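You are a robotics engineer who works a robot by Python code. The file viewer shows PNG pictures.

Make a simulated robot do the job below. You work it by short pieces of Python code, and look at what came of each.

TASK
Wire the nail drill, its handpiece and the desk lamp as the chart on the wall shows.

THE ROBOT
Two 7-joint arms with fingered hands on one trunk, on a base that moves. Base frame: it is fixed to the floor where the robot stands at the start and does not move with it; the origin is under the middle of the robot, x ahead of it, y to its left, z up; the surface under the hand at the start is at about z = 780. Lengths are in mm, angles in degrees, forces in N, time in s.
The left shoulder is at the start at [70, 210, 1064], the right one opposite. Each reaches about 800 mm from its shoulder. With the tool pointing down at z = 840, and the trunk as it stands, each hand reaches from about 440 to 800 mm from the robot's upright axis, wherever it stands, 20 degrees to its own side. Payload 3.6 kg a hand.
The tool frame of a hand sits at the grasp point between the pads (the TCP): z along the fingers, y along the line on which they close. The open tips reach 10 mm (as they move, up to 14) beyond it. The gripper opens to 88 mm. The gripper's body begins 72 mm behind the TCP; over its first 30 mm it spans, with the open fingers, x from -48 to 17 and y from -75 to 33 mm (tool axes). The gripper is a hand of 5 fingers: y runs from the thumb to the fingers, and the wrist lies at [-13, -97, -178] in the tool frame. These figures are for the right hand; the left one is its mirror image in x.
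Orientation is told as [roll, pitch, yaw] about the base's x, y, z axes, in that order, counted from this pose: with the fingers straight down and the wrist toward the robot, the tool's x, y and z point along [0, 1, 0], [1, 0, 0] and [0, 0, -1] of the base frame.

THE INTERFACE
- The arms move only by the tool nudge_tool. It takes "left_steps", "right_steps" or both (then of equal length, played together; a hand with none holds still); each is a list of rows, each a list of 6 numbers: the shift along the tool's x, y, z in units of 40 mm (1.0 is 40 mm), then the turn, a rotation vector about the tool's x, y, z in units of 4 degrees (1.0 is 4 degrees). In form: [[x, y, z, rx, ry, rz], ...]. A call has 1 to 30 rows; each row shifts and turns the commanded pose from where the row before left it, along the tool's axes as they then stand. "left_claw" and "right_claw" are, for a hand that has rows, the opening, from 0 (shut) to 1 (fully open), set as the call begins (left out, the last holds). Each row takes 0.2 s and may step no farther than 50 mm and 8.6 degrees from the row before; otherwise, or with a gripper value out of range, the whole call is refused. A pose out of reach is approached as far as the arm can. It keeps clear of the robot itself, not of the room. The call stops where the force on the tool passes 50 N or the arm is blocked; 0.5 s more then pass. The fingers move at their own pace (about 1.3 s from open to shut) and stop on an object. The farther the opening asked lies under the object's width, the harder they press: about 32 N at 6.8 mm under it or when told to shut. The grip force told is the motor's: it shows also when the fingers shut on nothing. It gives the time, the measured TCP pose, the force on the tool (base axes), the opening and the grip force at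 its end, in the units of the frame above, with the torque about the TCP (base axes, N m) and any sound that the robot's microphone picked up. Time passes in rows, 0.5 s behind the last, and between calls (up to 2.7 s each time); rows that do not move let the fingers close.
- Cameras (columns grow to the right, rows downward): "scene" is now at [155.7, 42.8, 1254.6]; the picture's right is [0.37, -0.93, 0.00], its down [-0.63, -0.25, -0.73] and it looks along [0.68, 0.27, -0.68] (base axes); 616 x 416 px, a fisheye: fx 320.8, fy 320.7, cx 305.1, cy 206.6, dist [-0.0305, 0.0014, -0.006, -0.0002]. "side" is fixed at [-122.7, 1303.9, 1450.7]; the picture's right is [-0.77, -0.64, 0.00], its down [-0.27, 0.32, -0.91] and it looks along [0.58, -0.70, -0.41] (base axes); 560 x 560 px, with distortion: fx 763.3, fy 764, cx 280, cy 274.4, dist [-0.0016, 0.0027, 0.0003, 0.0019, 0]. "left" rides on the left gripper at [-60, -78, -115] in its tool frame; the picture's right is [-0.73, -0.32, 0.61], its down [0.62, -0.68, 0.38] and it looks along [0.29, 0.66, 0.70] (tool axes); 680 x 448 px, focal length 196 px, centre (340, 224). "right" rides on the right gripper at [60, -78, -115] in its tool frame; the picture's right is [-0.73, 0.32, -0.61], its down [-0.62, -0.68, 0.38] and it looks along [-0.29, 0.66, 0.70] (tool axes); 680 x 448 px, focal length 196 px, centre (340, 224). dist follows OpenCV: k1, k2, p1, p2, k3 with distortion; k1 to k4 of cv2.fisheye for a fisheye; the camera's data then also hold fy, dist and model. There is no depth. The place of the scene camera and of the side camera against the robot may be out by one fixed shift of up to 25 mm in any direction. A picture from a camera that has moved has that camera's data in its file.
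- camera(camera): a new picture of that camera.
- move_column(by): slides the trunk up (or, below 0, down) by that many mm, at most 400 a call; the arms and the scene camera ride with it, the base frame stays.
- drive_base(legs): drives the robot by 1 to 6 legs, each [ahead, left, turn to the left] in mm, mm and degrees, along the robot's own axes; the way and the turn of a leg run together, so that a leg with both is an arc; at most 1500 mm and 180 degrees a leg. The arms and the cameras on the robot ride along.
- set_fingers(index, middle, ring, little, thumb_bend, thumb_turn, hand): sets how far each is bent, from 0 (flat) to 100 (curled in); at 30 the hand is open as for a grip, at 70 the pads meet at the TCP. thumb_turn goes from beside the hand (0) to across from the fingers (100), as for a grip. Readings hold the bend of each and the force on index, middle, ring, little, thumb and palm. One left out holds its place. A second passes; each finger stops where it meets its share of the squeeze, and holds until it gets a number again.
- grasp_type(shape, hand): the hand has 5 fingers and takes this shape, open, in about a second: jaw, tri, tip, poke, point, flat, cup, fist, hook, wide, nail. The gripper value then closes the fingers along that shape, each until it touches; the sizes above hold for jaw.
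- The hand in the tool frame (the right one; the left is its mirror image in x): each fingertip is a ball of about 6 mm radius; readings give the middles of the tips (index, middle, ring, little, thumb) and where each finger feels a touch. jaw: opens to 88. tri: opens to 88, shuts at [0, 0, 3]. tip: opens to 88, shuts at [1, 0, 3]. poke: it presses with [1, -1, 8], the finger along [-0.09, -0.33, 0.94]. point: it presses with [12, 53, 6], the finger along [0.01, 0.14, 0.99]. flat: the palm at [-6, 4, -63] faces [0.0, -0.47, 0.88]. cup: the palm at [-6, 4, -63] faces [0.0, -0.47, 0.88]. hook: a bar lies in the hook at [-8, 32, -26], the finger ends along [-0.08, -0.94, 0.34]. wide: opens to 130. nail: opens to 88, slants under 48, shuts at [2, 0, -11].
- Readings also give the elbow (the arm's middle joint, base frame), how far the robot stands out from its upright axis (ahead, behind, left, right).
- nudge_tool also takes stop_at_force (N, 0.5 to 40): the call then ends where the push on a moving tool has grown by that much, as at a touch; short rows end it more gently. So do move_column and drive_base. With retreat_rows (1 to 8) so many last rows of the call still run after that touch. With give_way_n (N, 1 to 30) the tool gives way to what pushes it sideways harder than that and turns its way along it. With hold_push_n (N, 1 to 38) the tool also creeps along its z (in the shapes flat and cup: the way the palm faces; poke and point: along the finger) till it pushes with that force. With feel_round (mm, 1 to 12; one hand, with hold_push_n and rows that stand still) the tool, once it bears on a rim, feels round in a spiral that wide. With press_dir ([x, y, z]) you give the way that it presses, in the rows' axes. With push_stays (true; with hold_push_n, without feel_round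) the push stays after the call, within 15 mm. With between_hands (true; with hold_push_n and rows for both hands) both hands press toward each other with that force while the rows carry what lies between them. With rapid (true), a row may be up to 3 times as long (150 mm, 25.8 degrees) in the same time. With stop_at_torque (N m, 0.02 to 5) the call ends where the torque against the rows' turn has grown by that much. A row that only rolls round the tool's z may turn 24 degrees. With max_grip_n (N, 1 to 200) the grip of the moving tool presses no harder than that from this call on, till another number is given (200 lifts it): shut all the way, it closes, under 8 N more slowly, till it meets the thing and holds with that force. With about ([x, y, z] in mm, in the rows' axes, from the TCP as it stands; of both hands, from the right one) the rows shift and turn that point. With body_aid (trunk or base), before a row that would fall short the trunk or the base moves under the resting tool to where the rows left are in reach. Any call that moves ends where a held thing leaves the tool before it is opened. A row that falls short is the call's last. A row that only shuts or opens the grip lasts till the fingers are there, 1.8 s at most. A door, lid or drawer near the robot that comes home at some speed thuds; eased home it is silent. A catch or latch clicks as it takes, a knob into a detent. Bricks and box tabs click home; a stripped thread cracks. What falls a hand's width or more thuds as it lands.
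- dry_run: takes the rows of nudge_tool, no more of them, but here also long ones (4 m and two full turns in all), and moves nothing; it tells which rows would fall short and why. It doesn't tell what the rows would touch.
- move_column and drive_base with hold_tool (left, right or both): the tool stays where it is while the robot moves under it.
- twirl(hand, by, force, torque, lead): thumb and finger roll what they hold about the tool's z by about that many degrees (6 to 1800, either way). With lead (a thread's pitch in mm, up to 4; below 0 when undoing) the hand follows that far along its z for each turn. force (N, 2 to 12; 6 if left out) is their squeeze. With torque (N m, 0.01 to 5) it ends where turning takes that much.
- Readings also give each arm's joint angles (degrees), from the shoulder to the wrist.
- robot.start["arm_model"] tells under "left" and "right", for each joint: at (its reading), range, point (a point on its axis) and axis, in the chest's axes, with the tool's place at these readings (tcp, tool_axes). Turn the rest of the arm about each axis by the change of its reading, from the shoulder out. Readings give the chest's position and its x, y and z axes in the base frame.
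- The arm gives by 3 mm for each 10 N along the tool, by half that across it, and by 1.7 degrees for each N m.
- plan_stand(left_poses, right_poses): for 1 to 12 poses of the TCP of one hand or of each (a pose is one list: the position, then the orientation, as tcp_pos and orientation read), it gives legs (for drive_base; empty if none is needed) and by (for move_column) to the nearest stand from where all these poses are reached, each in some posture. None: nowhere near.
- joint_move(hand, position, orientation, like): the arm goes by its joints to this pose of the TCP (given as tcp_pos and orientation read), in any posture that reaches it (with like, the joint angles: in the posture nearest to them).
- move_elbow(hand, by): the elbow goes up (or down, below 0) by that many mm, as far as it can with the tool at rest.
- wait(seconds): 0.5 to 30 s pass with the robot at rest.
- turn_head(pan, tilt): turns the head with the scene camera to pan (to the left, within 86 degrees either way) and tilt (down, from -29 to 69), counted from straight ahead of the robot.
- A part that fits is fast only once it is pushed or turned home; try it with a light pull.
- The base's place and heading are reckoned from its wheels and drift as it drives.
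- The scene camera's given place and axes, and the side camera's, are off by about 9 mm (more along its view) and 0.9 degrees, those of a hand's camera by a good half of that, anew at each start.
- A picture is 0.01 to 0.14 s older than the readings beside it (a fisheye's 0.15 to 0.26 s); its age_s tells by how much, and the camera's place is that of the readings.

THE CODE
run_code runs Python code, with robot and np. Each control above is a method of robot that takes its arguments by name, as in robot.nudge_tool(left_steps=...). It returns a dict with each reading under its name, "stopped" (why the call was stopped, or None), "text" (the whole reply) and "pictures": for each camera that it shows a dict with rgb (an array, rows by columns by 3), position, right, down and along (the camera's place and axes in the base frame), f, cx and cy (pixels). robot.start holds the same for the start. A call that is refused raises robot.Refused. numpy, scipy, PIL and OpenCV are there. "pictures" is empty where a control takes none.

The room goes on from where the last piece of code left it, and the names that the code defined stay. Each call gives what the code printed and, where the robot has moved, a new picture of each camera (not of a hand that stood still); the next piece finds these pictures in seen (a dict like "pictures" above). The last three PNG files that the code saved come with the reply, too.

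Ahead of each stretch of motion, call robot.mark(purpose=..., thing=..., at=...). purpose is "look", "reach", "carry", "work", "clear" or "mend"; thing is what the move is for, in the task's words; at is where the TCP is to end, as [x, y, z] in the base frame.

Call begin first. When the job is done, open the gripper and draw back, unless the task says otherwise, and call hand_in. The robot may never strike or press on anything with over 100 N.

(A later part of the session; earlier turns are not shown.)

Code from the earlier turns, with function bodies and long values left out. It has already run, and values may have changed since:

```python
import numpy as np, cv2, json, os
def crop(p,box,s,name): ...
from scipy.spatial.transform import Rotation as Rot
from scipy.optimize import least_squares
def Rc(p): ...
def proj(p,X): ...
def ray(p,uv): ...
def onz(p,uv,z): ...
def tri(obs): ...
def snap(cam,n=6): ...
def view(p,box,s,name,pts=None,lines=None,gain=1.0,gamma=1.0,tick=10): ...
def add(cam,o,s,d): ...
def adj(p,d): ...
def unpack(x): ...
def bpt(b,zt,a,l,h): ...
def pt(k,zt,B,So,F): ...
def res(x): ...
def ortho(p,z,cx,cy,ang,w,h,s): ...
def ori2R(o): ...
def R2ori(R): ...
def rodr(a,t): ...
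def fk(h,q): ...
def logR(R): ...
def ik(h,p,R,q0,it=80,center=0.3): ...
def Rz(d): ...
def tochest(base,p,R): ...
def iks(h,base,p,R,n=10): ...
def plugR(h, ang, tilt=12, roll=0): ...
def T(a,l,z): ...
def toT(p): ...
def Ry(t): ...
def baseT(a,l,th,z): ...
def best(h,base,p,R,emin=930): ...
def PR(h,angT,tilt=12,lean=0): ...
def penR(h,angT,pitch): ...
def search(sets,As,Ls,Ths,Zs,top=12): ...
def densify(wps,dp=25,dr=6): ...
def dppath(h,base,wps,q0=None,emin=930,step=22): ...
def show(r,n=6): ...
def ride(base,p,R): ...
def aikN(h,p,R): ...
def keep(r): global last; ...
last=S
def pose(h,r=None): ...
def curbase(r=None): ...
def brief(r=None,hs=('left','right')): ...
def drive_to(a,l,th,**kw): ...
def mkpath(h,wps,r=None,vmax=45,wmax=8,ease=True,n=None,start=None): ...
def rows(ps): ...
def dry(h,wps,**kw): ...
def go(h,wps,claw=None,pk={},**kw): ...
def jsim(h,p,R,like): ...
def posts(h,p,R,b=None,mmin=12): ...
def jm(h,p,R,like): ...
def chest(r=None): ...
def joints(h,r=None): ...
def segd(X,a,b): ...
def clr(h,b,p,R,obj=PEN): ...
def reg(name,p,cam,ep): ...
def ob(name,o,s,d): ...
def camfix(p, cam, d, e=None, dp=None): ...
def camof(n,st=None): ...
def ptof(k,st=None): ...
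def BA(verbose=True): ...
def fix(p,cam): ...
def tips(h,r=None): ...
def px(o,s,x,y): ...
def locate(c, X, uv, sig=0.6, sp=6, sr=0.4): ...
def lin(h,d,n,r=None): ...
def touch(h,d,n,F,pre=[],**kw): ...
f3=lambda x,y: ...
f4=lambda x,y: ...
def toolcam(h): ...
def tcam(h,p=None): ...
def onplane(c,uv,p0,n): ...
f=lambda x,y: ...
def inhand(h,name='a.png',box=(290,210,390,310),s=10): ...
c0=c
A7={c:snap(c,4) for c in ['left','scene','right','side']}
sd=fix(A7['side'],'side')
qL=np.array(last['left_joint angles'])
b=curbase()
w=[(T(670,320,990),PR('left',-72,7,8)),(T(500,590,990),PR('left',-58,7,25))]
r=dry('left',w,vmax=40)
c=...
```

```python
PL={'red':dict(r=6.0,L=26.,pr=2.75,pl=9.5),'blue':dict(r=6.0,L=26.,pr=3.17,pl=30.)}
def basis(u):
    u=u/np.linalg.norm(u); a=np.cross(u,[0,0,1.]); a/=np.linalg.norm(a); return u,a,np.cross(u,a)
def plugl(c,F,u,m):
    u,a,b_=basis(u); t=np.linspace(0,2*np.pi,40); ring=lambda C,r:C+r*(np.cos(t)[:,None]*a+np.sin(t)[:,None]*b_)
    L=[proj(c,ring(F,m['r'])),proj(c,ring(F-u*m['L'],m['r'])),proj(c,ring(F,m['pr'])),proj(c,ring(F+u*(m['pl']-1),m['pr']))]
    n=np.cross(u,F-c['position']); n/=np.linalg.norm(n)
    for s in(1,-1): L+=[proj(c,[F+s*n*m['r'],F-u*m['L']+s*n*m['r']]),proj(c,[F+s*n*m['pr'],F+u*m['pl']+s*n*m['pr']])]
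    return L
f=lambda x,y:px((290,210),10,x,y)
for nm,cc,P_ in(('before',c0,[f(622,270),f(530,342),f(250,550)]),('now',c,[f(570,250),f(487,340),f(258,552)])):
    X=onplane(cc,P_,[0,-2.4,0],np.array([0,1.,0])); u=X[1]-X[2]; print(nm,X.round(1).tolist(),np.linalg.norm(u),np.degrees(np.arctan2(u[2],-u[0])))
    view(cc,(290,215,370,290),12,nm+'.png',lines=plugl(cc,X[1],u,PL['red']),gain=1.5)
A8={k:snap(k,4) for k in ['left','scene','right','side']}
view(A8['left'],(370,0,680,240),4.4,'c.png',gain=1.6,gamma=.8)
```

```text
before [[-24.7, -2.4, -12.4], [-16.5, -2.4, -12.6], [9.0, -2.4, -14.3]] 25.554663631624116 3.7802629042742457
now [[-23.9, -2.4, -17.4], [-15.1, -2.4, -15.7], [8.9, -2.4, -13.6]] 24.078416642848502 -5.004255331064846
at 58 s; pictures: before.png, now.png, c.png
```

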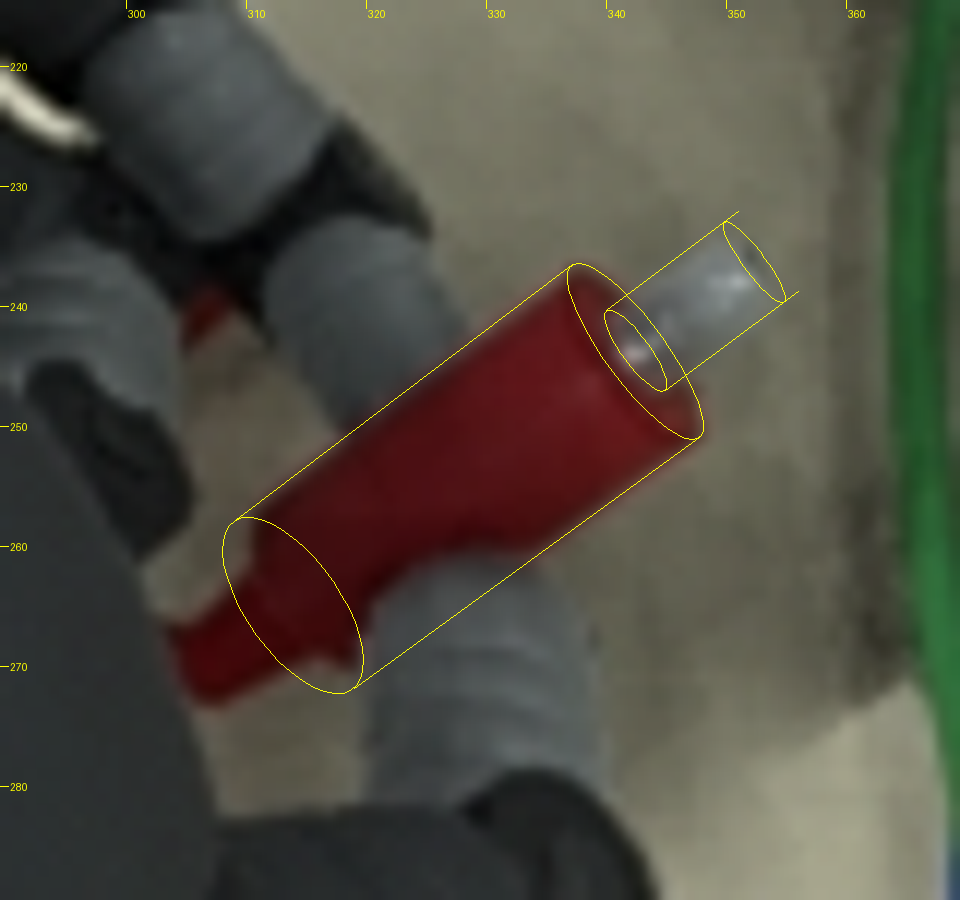

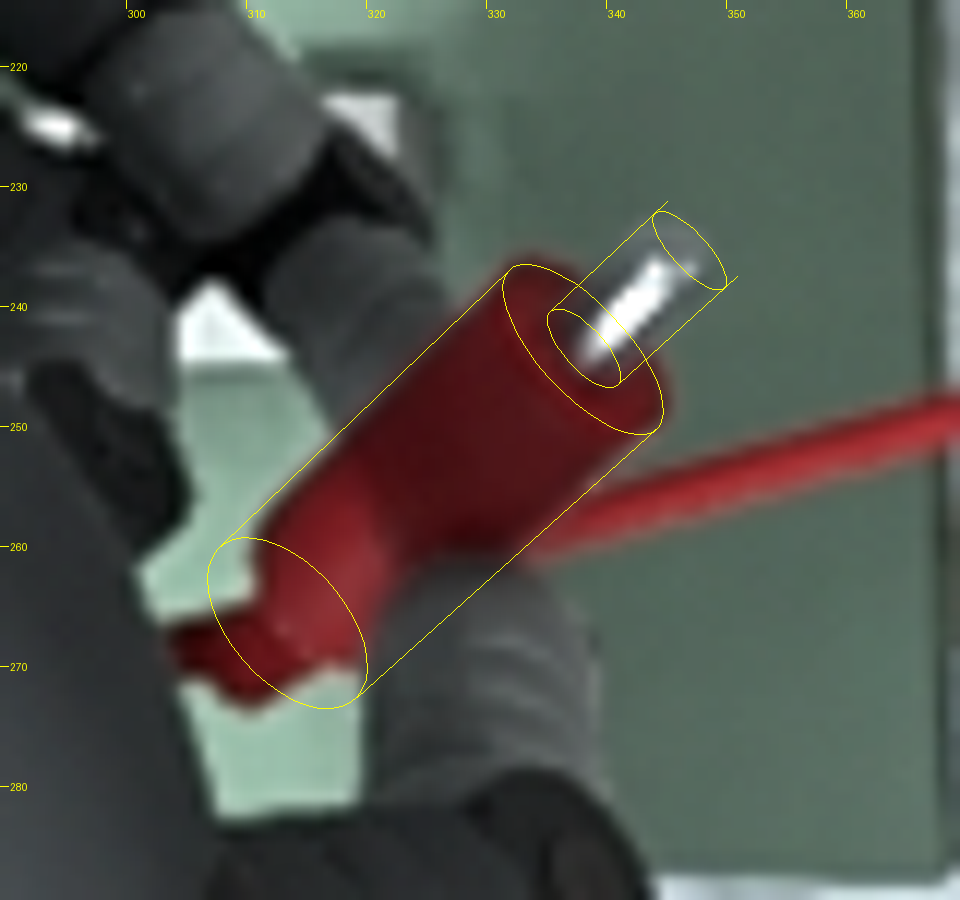

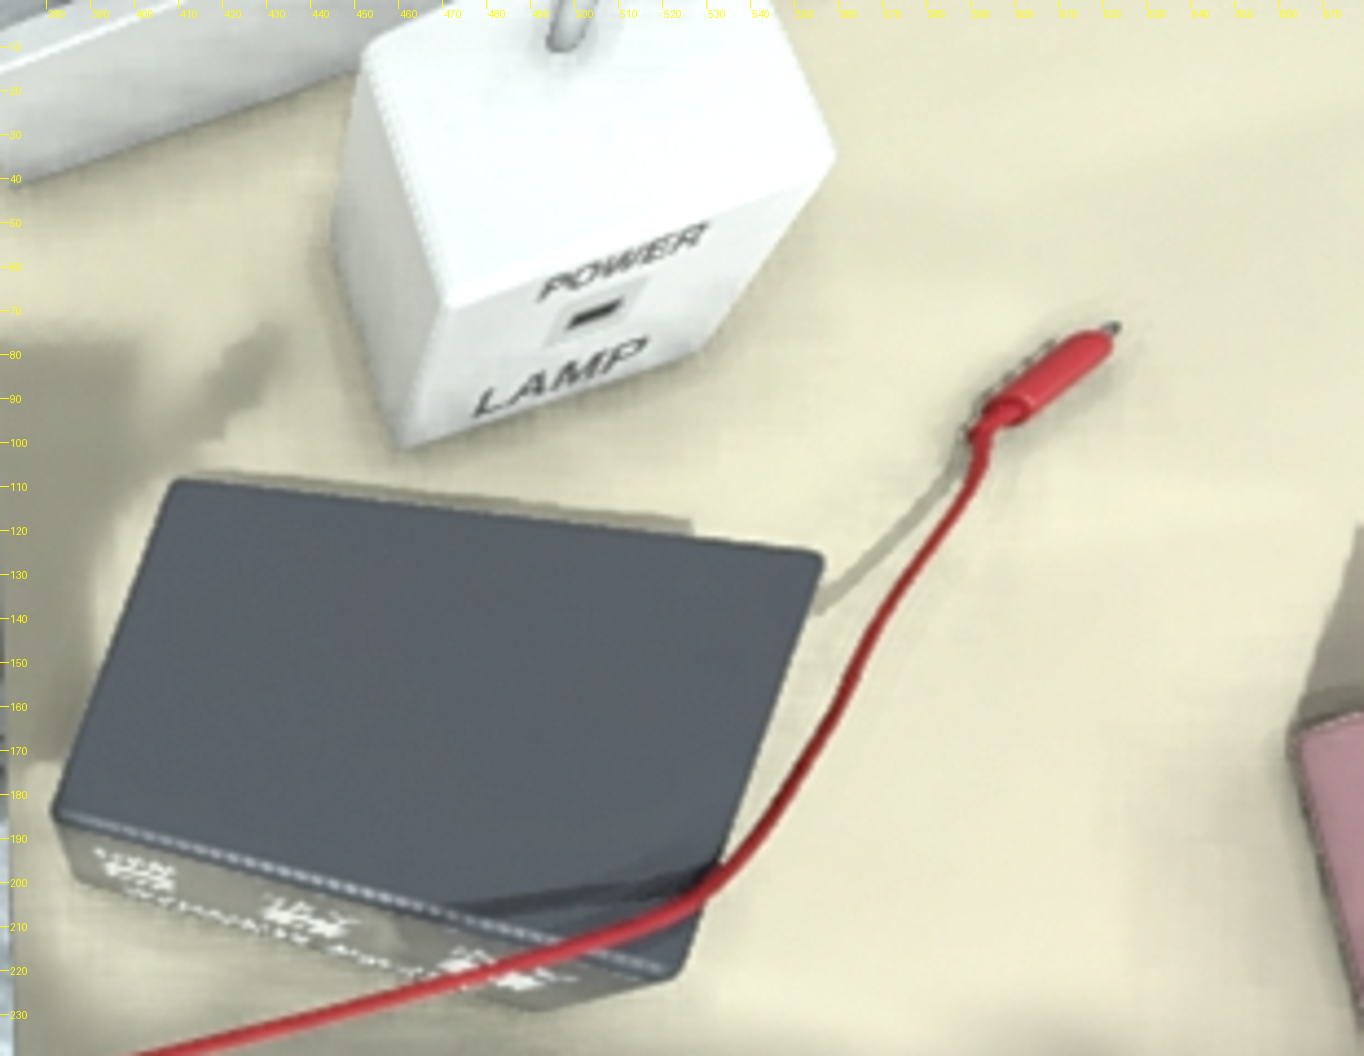

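```python
b=curbase(); s24=ptof('K.s.24')+[0,0,3]; d24=T(np.cos(np.radians(-22)),np.sin(np.radians(-22)),0)
PIN=np.array([-2.3,-2.2,-12.5])
def at(R,P,off=PIN): return (P-R@off,R)
for ln in(0,10,20,30,40,50): print(ln,[int(best('left',b,*at(PR('left',-22,tl,ln),s24-d24*k))[0]) for k,tl in((105,0),(25,0),(14,10))])
Ri=PR('left',-22,0,35)
w=[(T(450,520,930),PR('left',-38,4,32)),at(Ri,s24-d24*105+[0,0,25]),at(Ri,s24-d24*105)]
show(dppath('left',b,[pose('left')]+w+[at(Ri,s24-d24*20)],np.array(last['left_joint angles'])),5); r=dry('left',w+[at(Ri,s24-d24*20)])
```

```text
0 [3, 8, 10]
10 [12, 15, 16]
20 [18, 20, 24]
30 [26, 26, 30]
40 [27, 29, 35]
50 [27, 29, 35]
margin -98.9
[[ 133   20  150  101 -134  -24  -42]
 [ 134   25  158  110 -162  -11   -6]
 [ 123   23  166  112 -177   -3   27]
 [  73   66 -117  103   68  -52  112]
 [  77   52 -119   88   79  -52  108]]
9 rows: every row is in reach
left fingertips at the last pose, as now bent (base frame): [[330.0, 619.0, 808.0], [320.0, 633.0, 845.0], [306.0, 634.0, 851.0], [296.0, 636.0, 855.0], [329.0, 602.0, 821.0]]
at 58 s; pictures: scene, side
```

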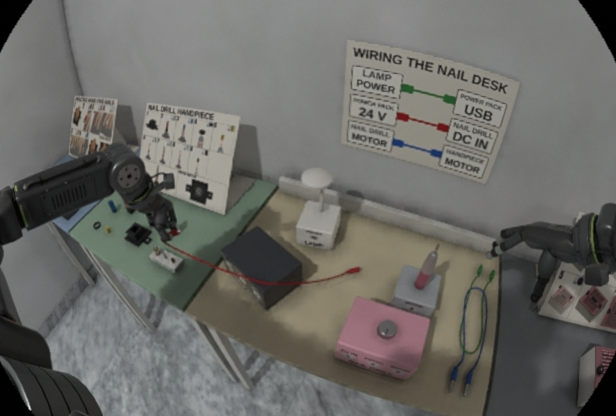

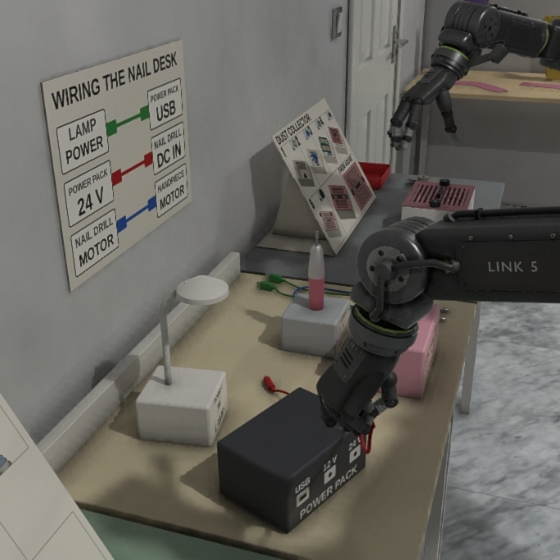

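```python
robot.mark(purpose='carry',thing='red lead',at=at(Ri,s24-d24*24)[0].tolist())
go('left',w,pk=dict(vmax=35,wmax=6),claw=0,max_grip_n=10); c=inhand('left','a.png')
A9={k:snap(k,5) for k in ['left','side','scene']}
cl=fix(A9['left'],'left'); view(cl,(250,60,560,330),4.4,'b.png',gain=2,gamma=.8,pts=proj(cl,[ptof(k) for k in('K.s.24','K.s.12','K.s.usb','K.FRT','K.FRB','K.FLT','K.FLB','K.BRT')]))
```

```text
t 60.2 stopped: None base [23.1, 161.8, 24.6] chest [26.4, 161.0, 1250.3]
left T [450.1 472.4 804. ] ori [-0.1, 35.1, 89.5] F [-0.4, 0.3, 1.2] M [0.0, -0.02, -0.01] open 6.6 grip 10.3 
    q [80.4, 64.2, -126.3, 103.2, 69.3, -48.6, 113.9] ff [8.8, 0.0, 0.1, 0.0, 8.7, 0.1]
tips [[-4.8, 7.8, -10.2], [-2.3, -10.4, -12.1]] touch [[-4.2, 5.2, -11.1], None, None, None, [-1.8, -7.1, -13.6]]
at 60 s; pictures: scene, left, side, a.png, b.png
```

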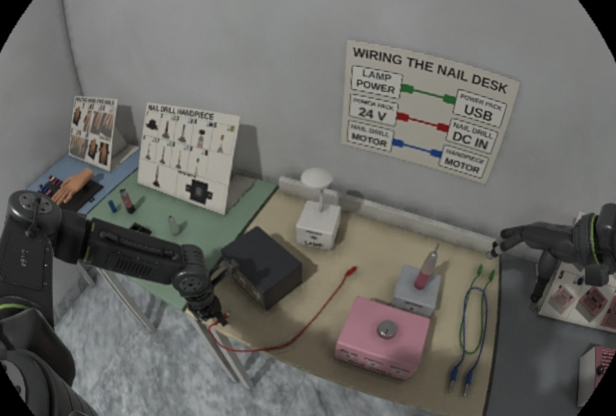

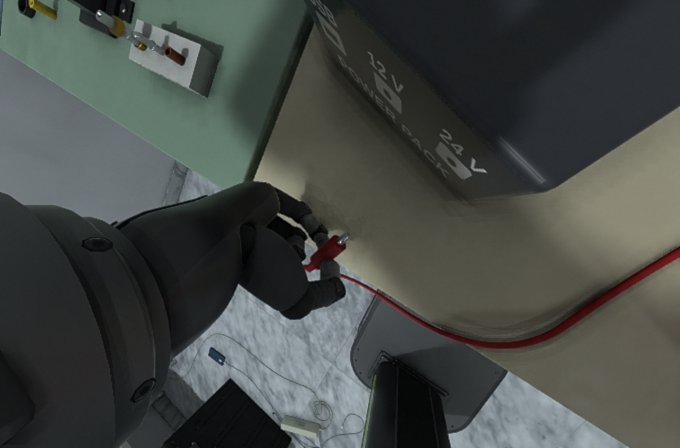

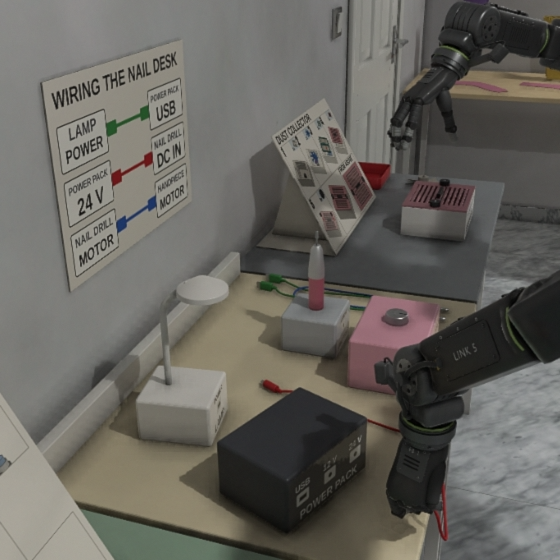

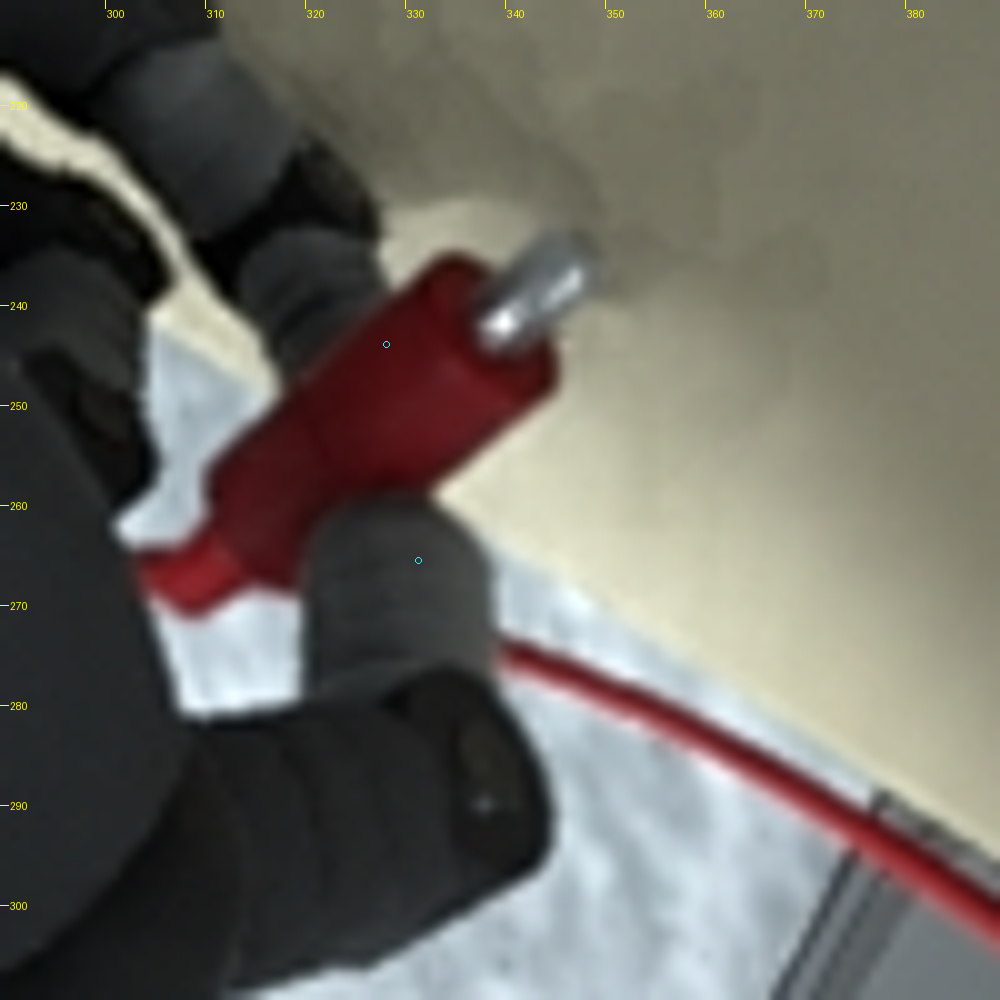

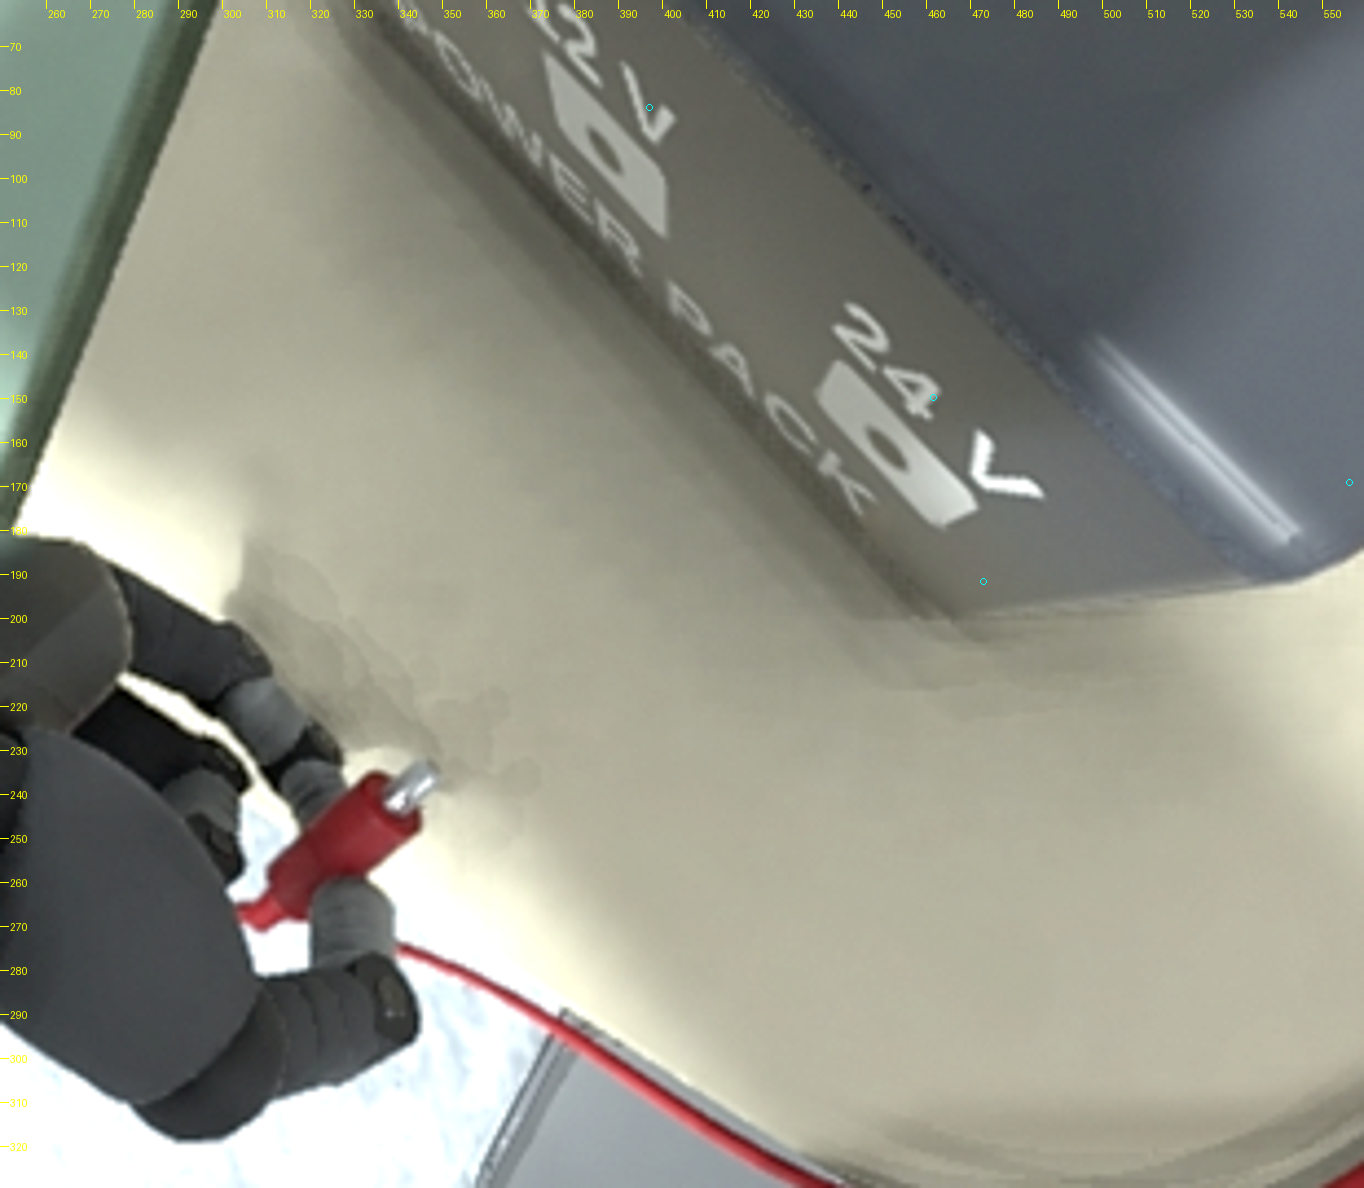

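```python
view(cl,(425,125,495,190),16,'a.png',gain=2.2,tick=5)
view(cl,(305,0,415,125),10,'b.png',gain=2.6,tick=5)
view(A9['side'],(280,400,460,540),7.5,'c.png',gain=2)
```

```text
at 60 s; pictures: a.png, b.png, c.png
```

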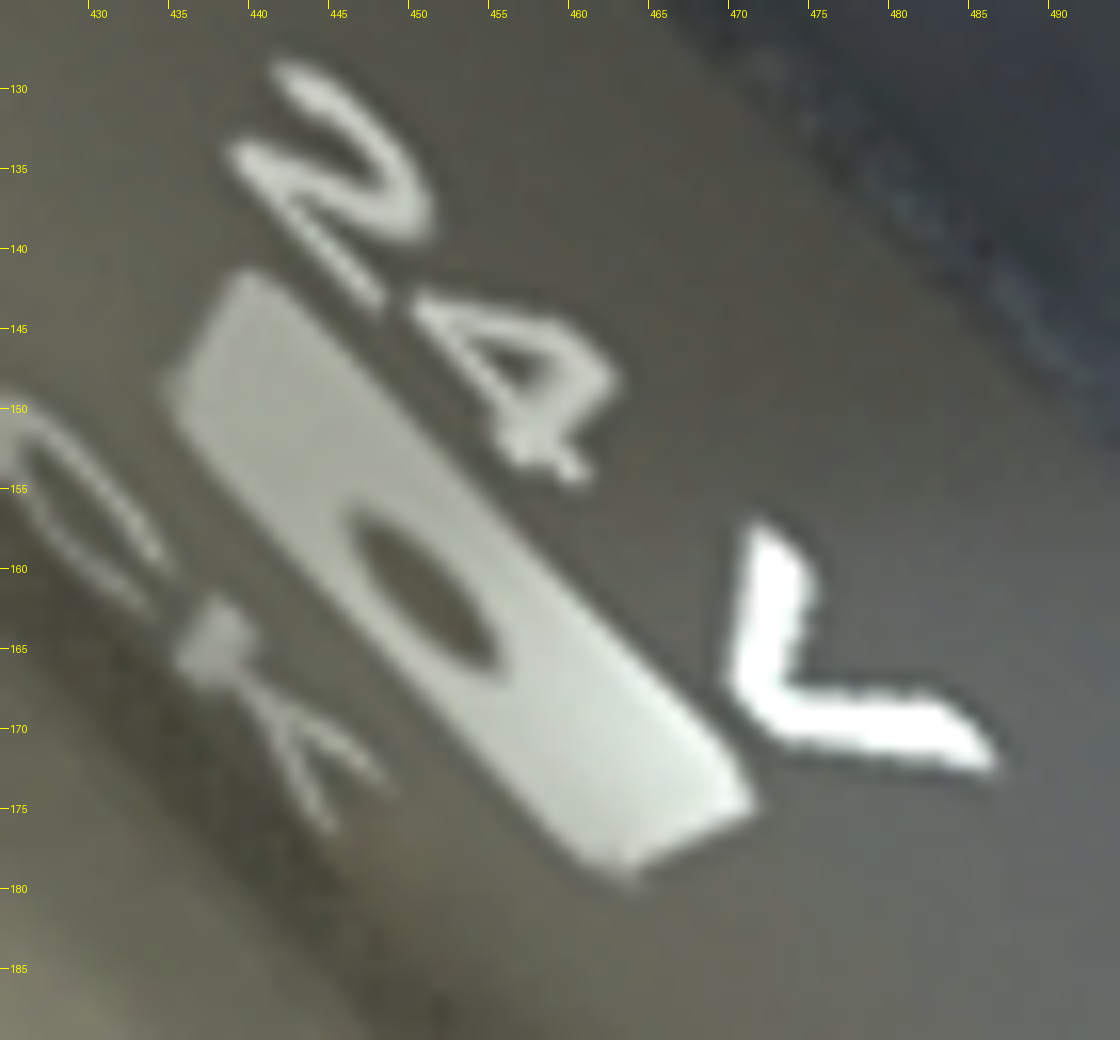

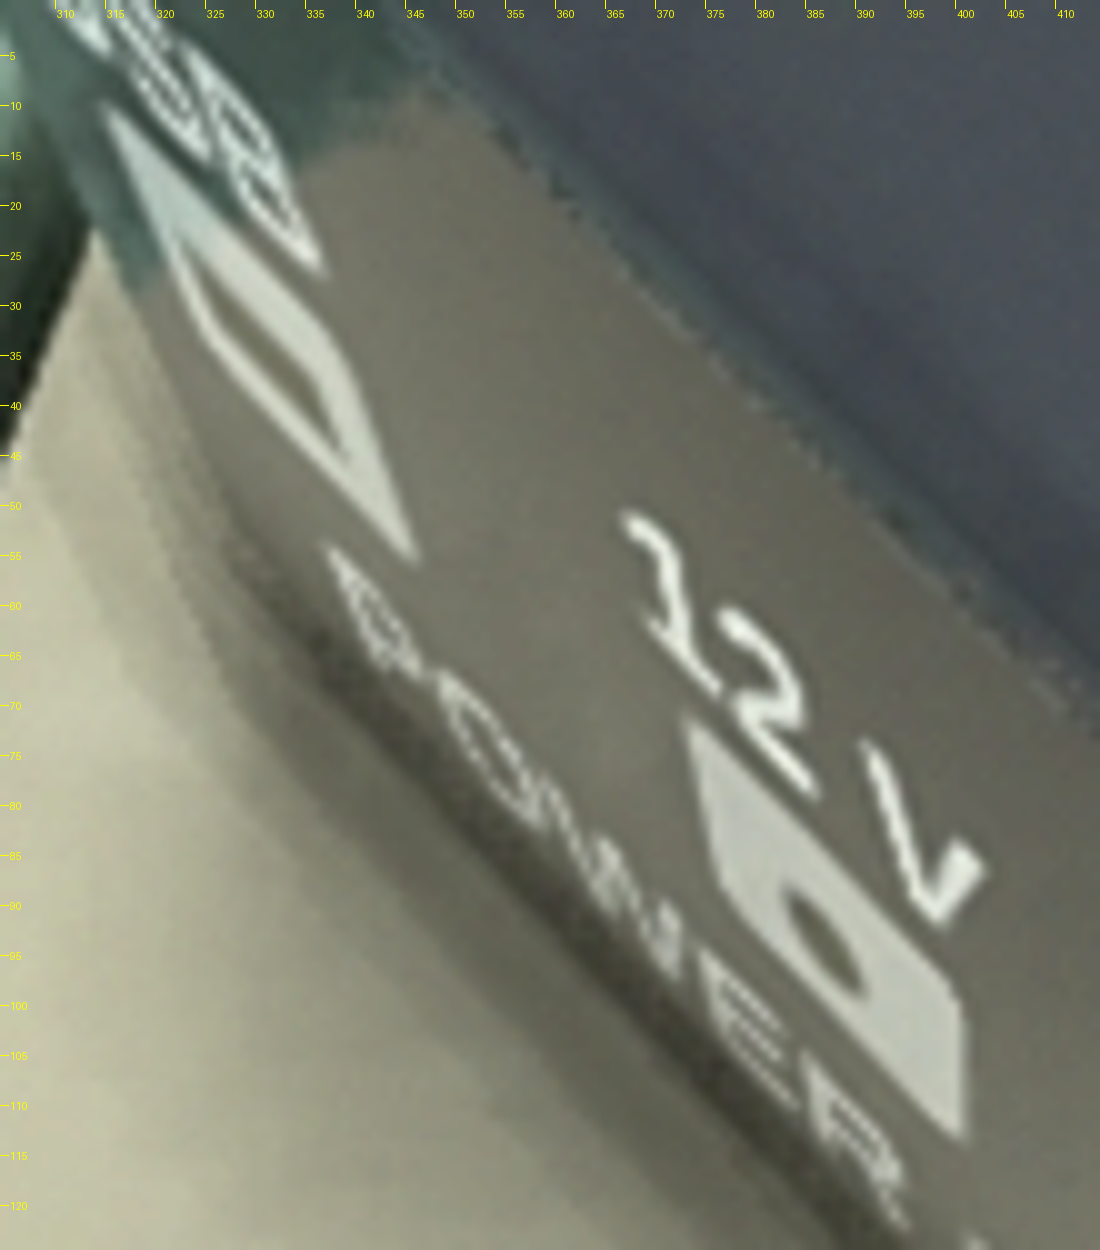

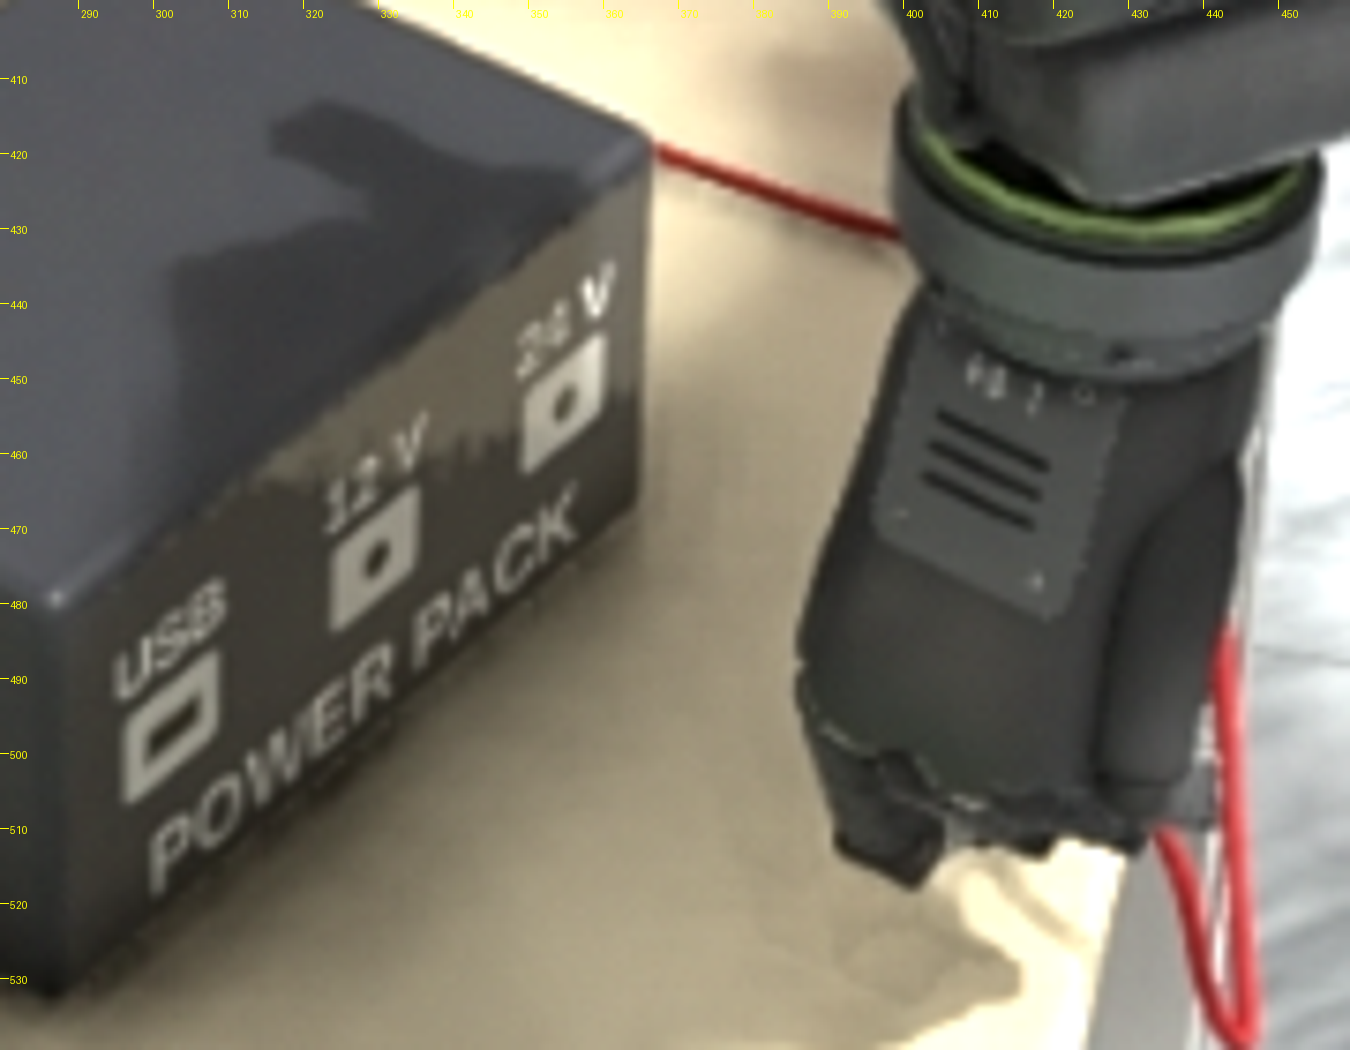

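```python
def wcam(h,r=None,p=None):
    P_,R=pose(h,r); q=tcam(h,p); q['position']=P_+R@q['position']
    for k in('right','down','along'): q[k]=R@q[k]
    return q
def facefit(views,S0,ang,sp=55.7,sps=.4,wh=(12,9),whs=1.5):
    # views: list of (camera, [(socket index to the left, kind, uv)]); returns the socket's centre and the inward normal
    def mod(x,i,k):
        t=np.radians(x[3]+21.8); n=np.array([np.cos(t),np.sin(t),0]); l=np.array([-n[1],n[0],0]); Q=Rot.from_rotvec(np.radians([x[7],x[8],0])).as_matrix()
        o={'c':(0,0,.3),'tl':(1,1,0),'bl':(1,-1,0),'tr':(-1,1,0),'br':(-1,-1,0)}[k]
        return x[:3]+Q@(l*(i*x[4]+o[0]*x[5])+np.array([0,0,o[1]*x[6]])-n*o[2]),Q@n
    def rs(x):
        r=[]
        for j,(cam,ob_) in enumerate(views):
            cj=cam if j==len(views)-1 else adj(cam,x[9+6*j:15+6*j])
            for i,k,uv in ob_: r+=list((proj(cj,mod(x,i,k)[0])[0]-uv)/(.25 if k=='c' else .6))
        return np.r_[r,(x[4]-sp)/sps,(x[5:7]-wh)/whs,x[7:9]/.4,(x[3]-ang)/1.5,(x[:3]-S0)/15,x[9:]/np.tile([.6,.6,.6,.12,.12,.12],len(views)-1)]
    s=least_squares(rs,np.r_[S0,ang,sp,wh,0,0,np.zeros(6*(len(views)-1))],loss='soft_l1'); x=s.x; sd_=np.sqrt(np.diag(np.linalg.inv(s.jac.T@s.jac)))
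    print('socket T',toT(x[:3]),'ang,spacing,w,h,tilts',x[3:9],'sd',sd_[:5],'rms',np.sqrt(np.mean(s.fun**2)).round(2)); return x[:3],mod(x,0,'c')[1]
fa=lambda x,y:px((425,125),16,x,y); fb=lambda x,y:px((305,0),10,x,y)
V1=(wcam('left'),[(0,'c',fa(427,596)),(0,'tl',fa(245,263)),(0,'bl',fa(158,398)),(0,'br',fa(620,888)),(0,'tr',fa(762,800)),(1,'c',fb(826,944)),(1,'tl',fb(686,710)),(1,'bl',fb(718,892)),(1,'br',fb(970,1148)),(1,'tr',fb(962,992)),(2,'c',fb(272,362)),(2,'tl',fb(100,100)),(2,'bl',fb(205,340)),(2,'br',fb(422,570)),(2,'tr',fb(342,345))])
SK,NK=facefit([V1],s24,-22)
# plug fit by silhouette edges
def redness(im,col):
    a=im.astype(float)+2; s=a.sum(2)
    return {'red':a[...,0]/s,'blue':a[...,2]/s,'green':a[...,1]/s}[col]
PL['red'].update(r=5.8,L=24.5)
def plugfit(c,m,pts,pinch,sy=.7,show='a.png',box=(290,215,370,290),yaw0=0,syaw=4):
    # pts: kinds 'tip','front' (centres), 'e' (points on the body's long outline), 'p' (on the pin's outline), 'rim' (on the front rim), 'rear' (on the rear rim)
    sg=np.sign(c['position'][0])
    def un(x): return x[:3],np.array([sg*np.cos(x[3])*np.cos(x[4]),np.sin(x[4]),np.sin(x[3])*np.cos(x[4])])
    def rs(x):
        F,u=un(x); r=[]
        for k,uv in pts:
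            d=ray(c,uv)[0]
            if k in('tip','front'): r+=list((proj(c,F+u*(m['pl'] if k=='tip' else 0))[0]-uv)/(.7 if k=='tip' else .5))
            elif k in('e','p'):
                n=np.cross(d,u); n/=np.linalg.norm(n); r.append((abs((F-c['position'])@n)-(m['r'] if k=='e' else m['pr'])*(1+x[5]))/.2)
            else:
                C_=F-u*(m['L'] if k=='rear' else 0); X=onplane(c,uv,C_,u)[0]; e=(X-C_)/np.linalg.norm(X-C_); r.append(np.linalg.norm(proj(c,C_+e*m['r']*(1+x[5]))[0]-uv)/.6)
        Q=F+u*((pinch-F)@u)-pinch
        return np.r_[r,Q[1]/sy,Q[2]/1.5,(np.degrees(x[4])-yaw0)/syaw,x[5]/.05]
    s=least_squares(rs,np.r_[pinch+[sg*13,0,0],0,0,0]); F,u=un(s.x); sd_=np.sqrt(np.diag(np.linalg.inv(s.jac.T@s.jac)))
    print('front',F,'pitch,yaw',np.degrees(s.x[3:5]),'r scale',s.x[5].round(3),'sd',sd_[:3],np.degrees(sd_[3:5]),'tip',F+u*m['pl'],'rms',np.sqrt(np.mean(s.fun**2)).round(2))
    if show: view(c,box,12,show,lines=plugl(c,F,u,m),gain=2)
    return F,u
f=lambda x,y:px((290,210),10,x,y)
F,u=plugfit(c,PL['red'],[('tip',f(582,247)),('front',f(497,328)),('e',f(415,272)),('e',f(300,378)),('e',f(215,463)),('e',f(545,405)),('e',f(440,490)),('rim',f(455,252)),('rim',f(560,375)),('p',f(520,258)),('p',f(570,312))],np.array([-3,-1.1,-12.3]))
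```

```text
socket T [541.25 437.98 815.04] ang,spacing,w,h,tilts [-22.23  55.7   12.1    8.65  -0.11   0.01] sd [0.33 0.13 1.06 0.13 0.4 ] rms 0.84
front [-15.89  -1.96 -15.7 ] pitch,yaw [-8.65 -5.14] r scale 0.033 sd [0.55 0.93 1.13] [2.91 2.55] tip [-25.25  -2.81 -17.13] rms 1.08
at 60 s; pictures: a.png
```

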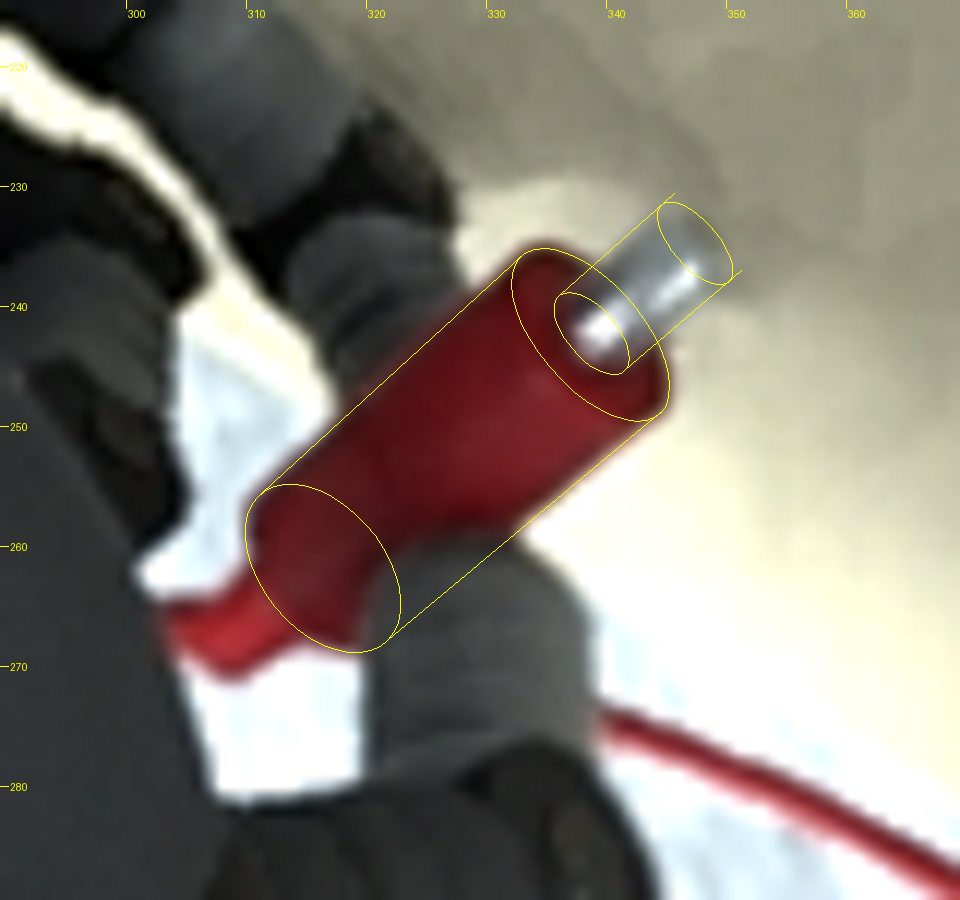

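```python
TIP=F+u*9.0; Ri=PR('left',-22.2,0,35)
robot.mark(purpose='carry',thing='red lead',at=at(Ri,SK,TIP)[0].tolist())
go('left',[at(Ri,SK-NK*6,TIP)],pk=dict(vmax=16))
def tiperr(h,TIP,SK,NK,r=None):
    p,R=pose(h,r); e=p+R@TIP-SK; l=np.array([-NK[1],NK[0],0]); print('tip: depth %.1f left %.1f up %.1f'%(e@NK,e@l,e[2])); return e
tiperr('left',TIP,SK,NK); c=inhand('left','a.png',box=(260,190,440,330),s=6)
A10={k:snap(k,5) for k in ['side','scene','right']}
view(A10['side'],(310,420,400,500),13,'b.png',gain=2.5); view(A10['scene'],(215,265,290,335),14,'c.png',gain=2.5)
```

```text
t 62.0 stopped: None base [23.1, 161.8, 24.6] chest [26.6, 161.2, 1252.6]
left T [509.1 443.3 800. ] ori [0.5, 34.9, 90.3] F [-0.5, 0.1, 0.6] M [0.0, 0.0, 0.01] open 6.6 grip 9.6 
    q [78.4, 53.1, -121.9, 92.3, 76.3, -50.6, 112.3] ff [8.9, 0.0, 0.0, 0.0, 8.5, 0.0]
tip: depth -6.9 left 0.5 up 0.4
tips [[-4.8, 7.8, -10.2], [-3.7, -11.4, -12.2]] touch [[-3.6, 4.7, -10.7], None, None, None, [-3.7, -6.2, -13.2]]
at 62 s; pictures: scene, left, side, a.png, b.png, c.png
```

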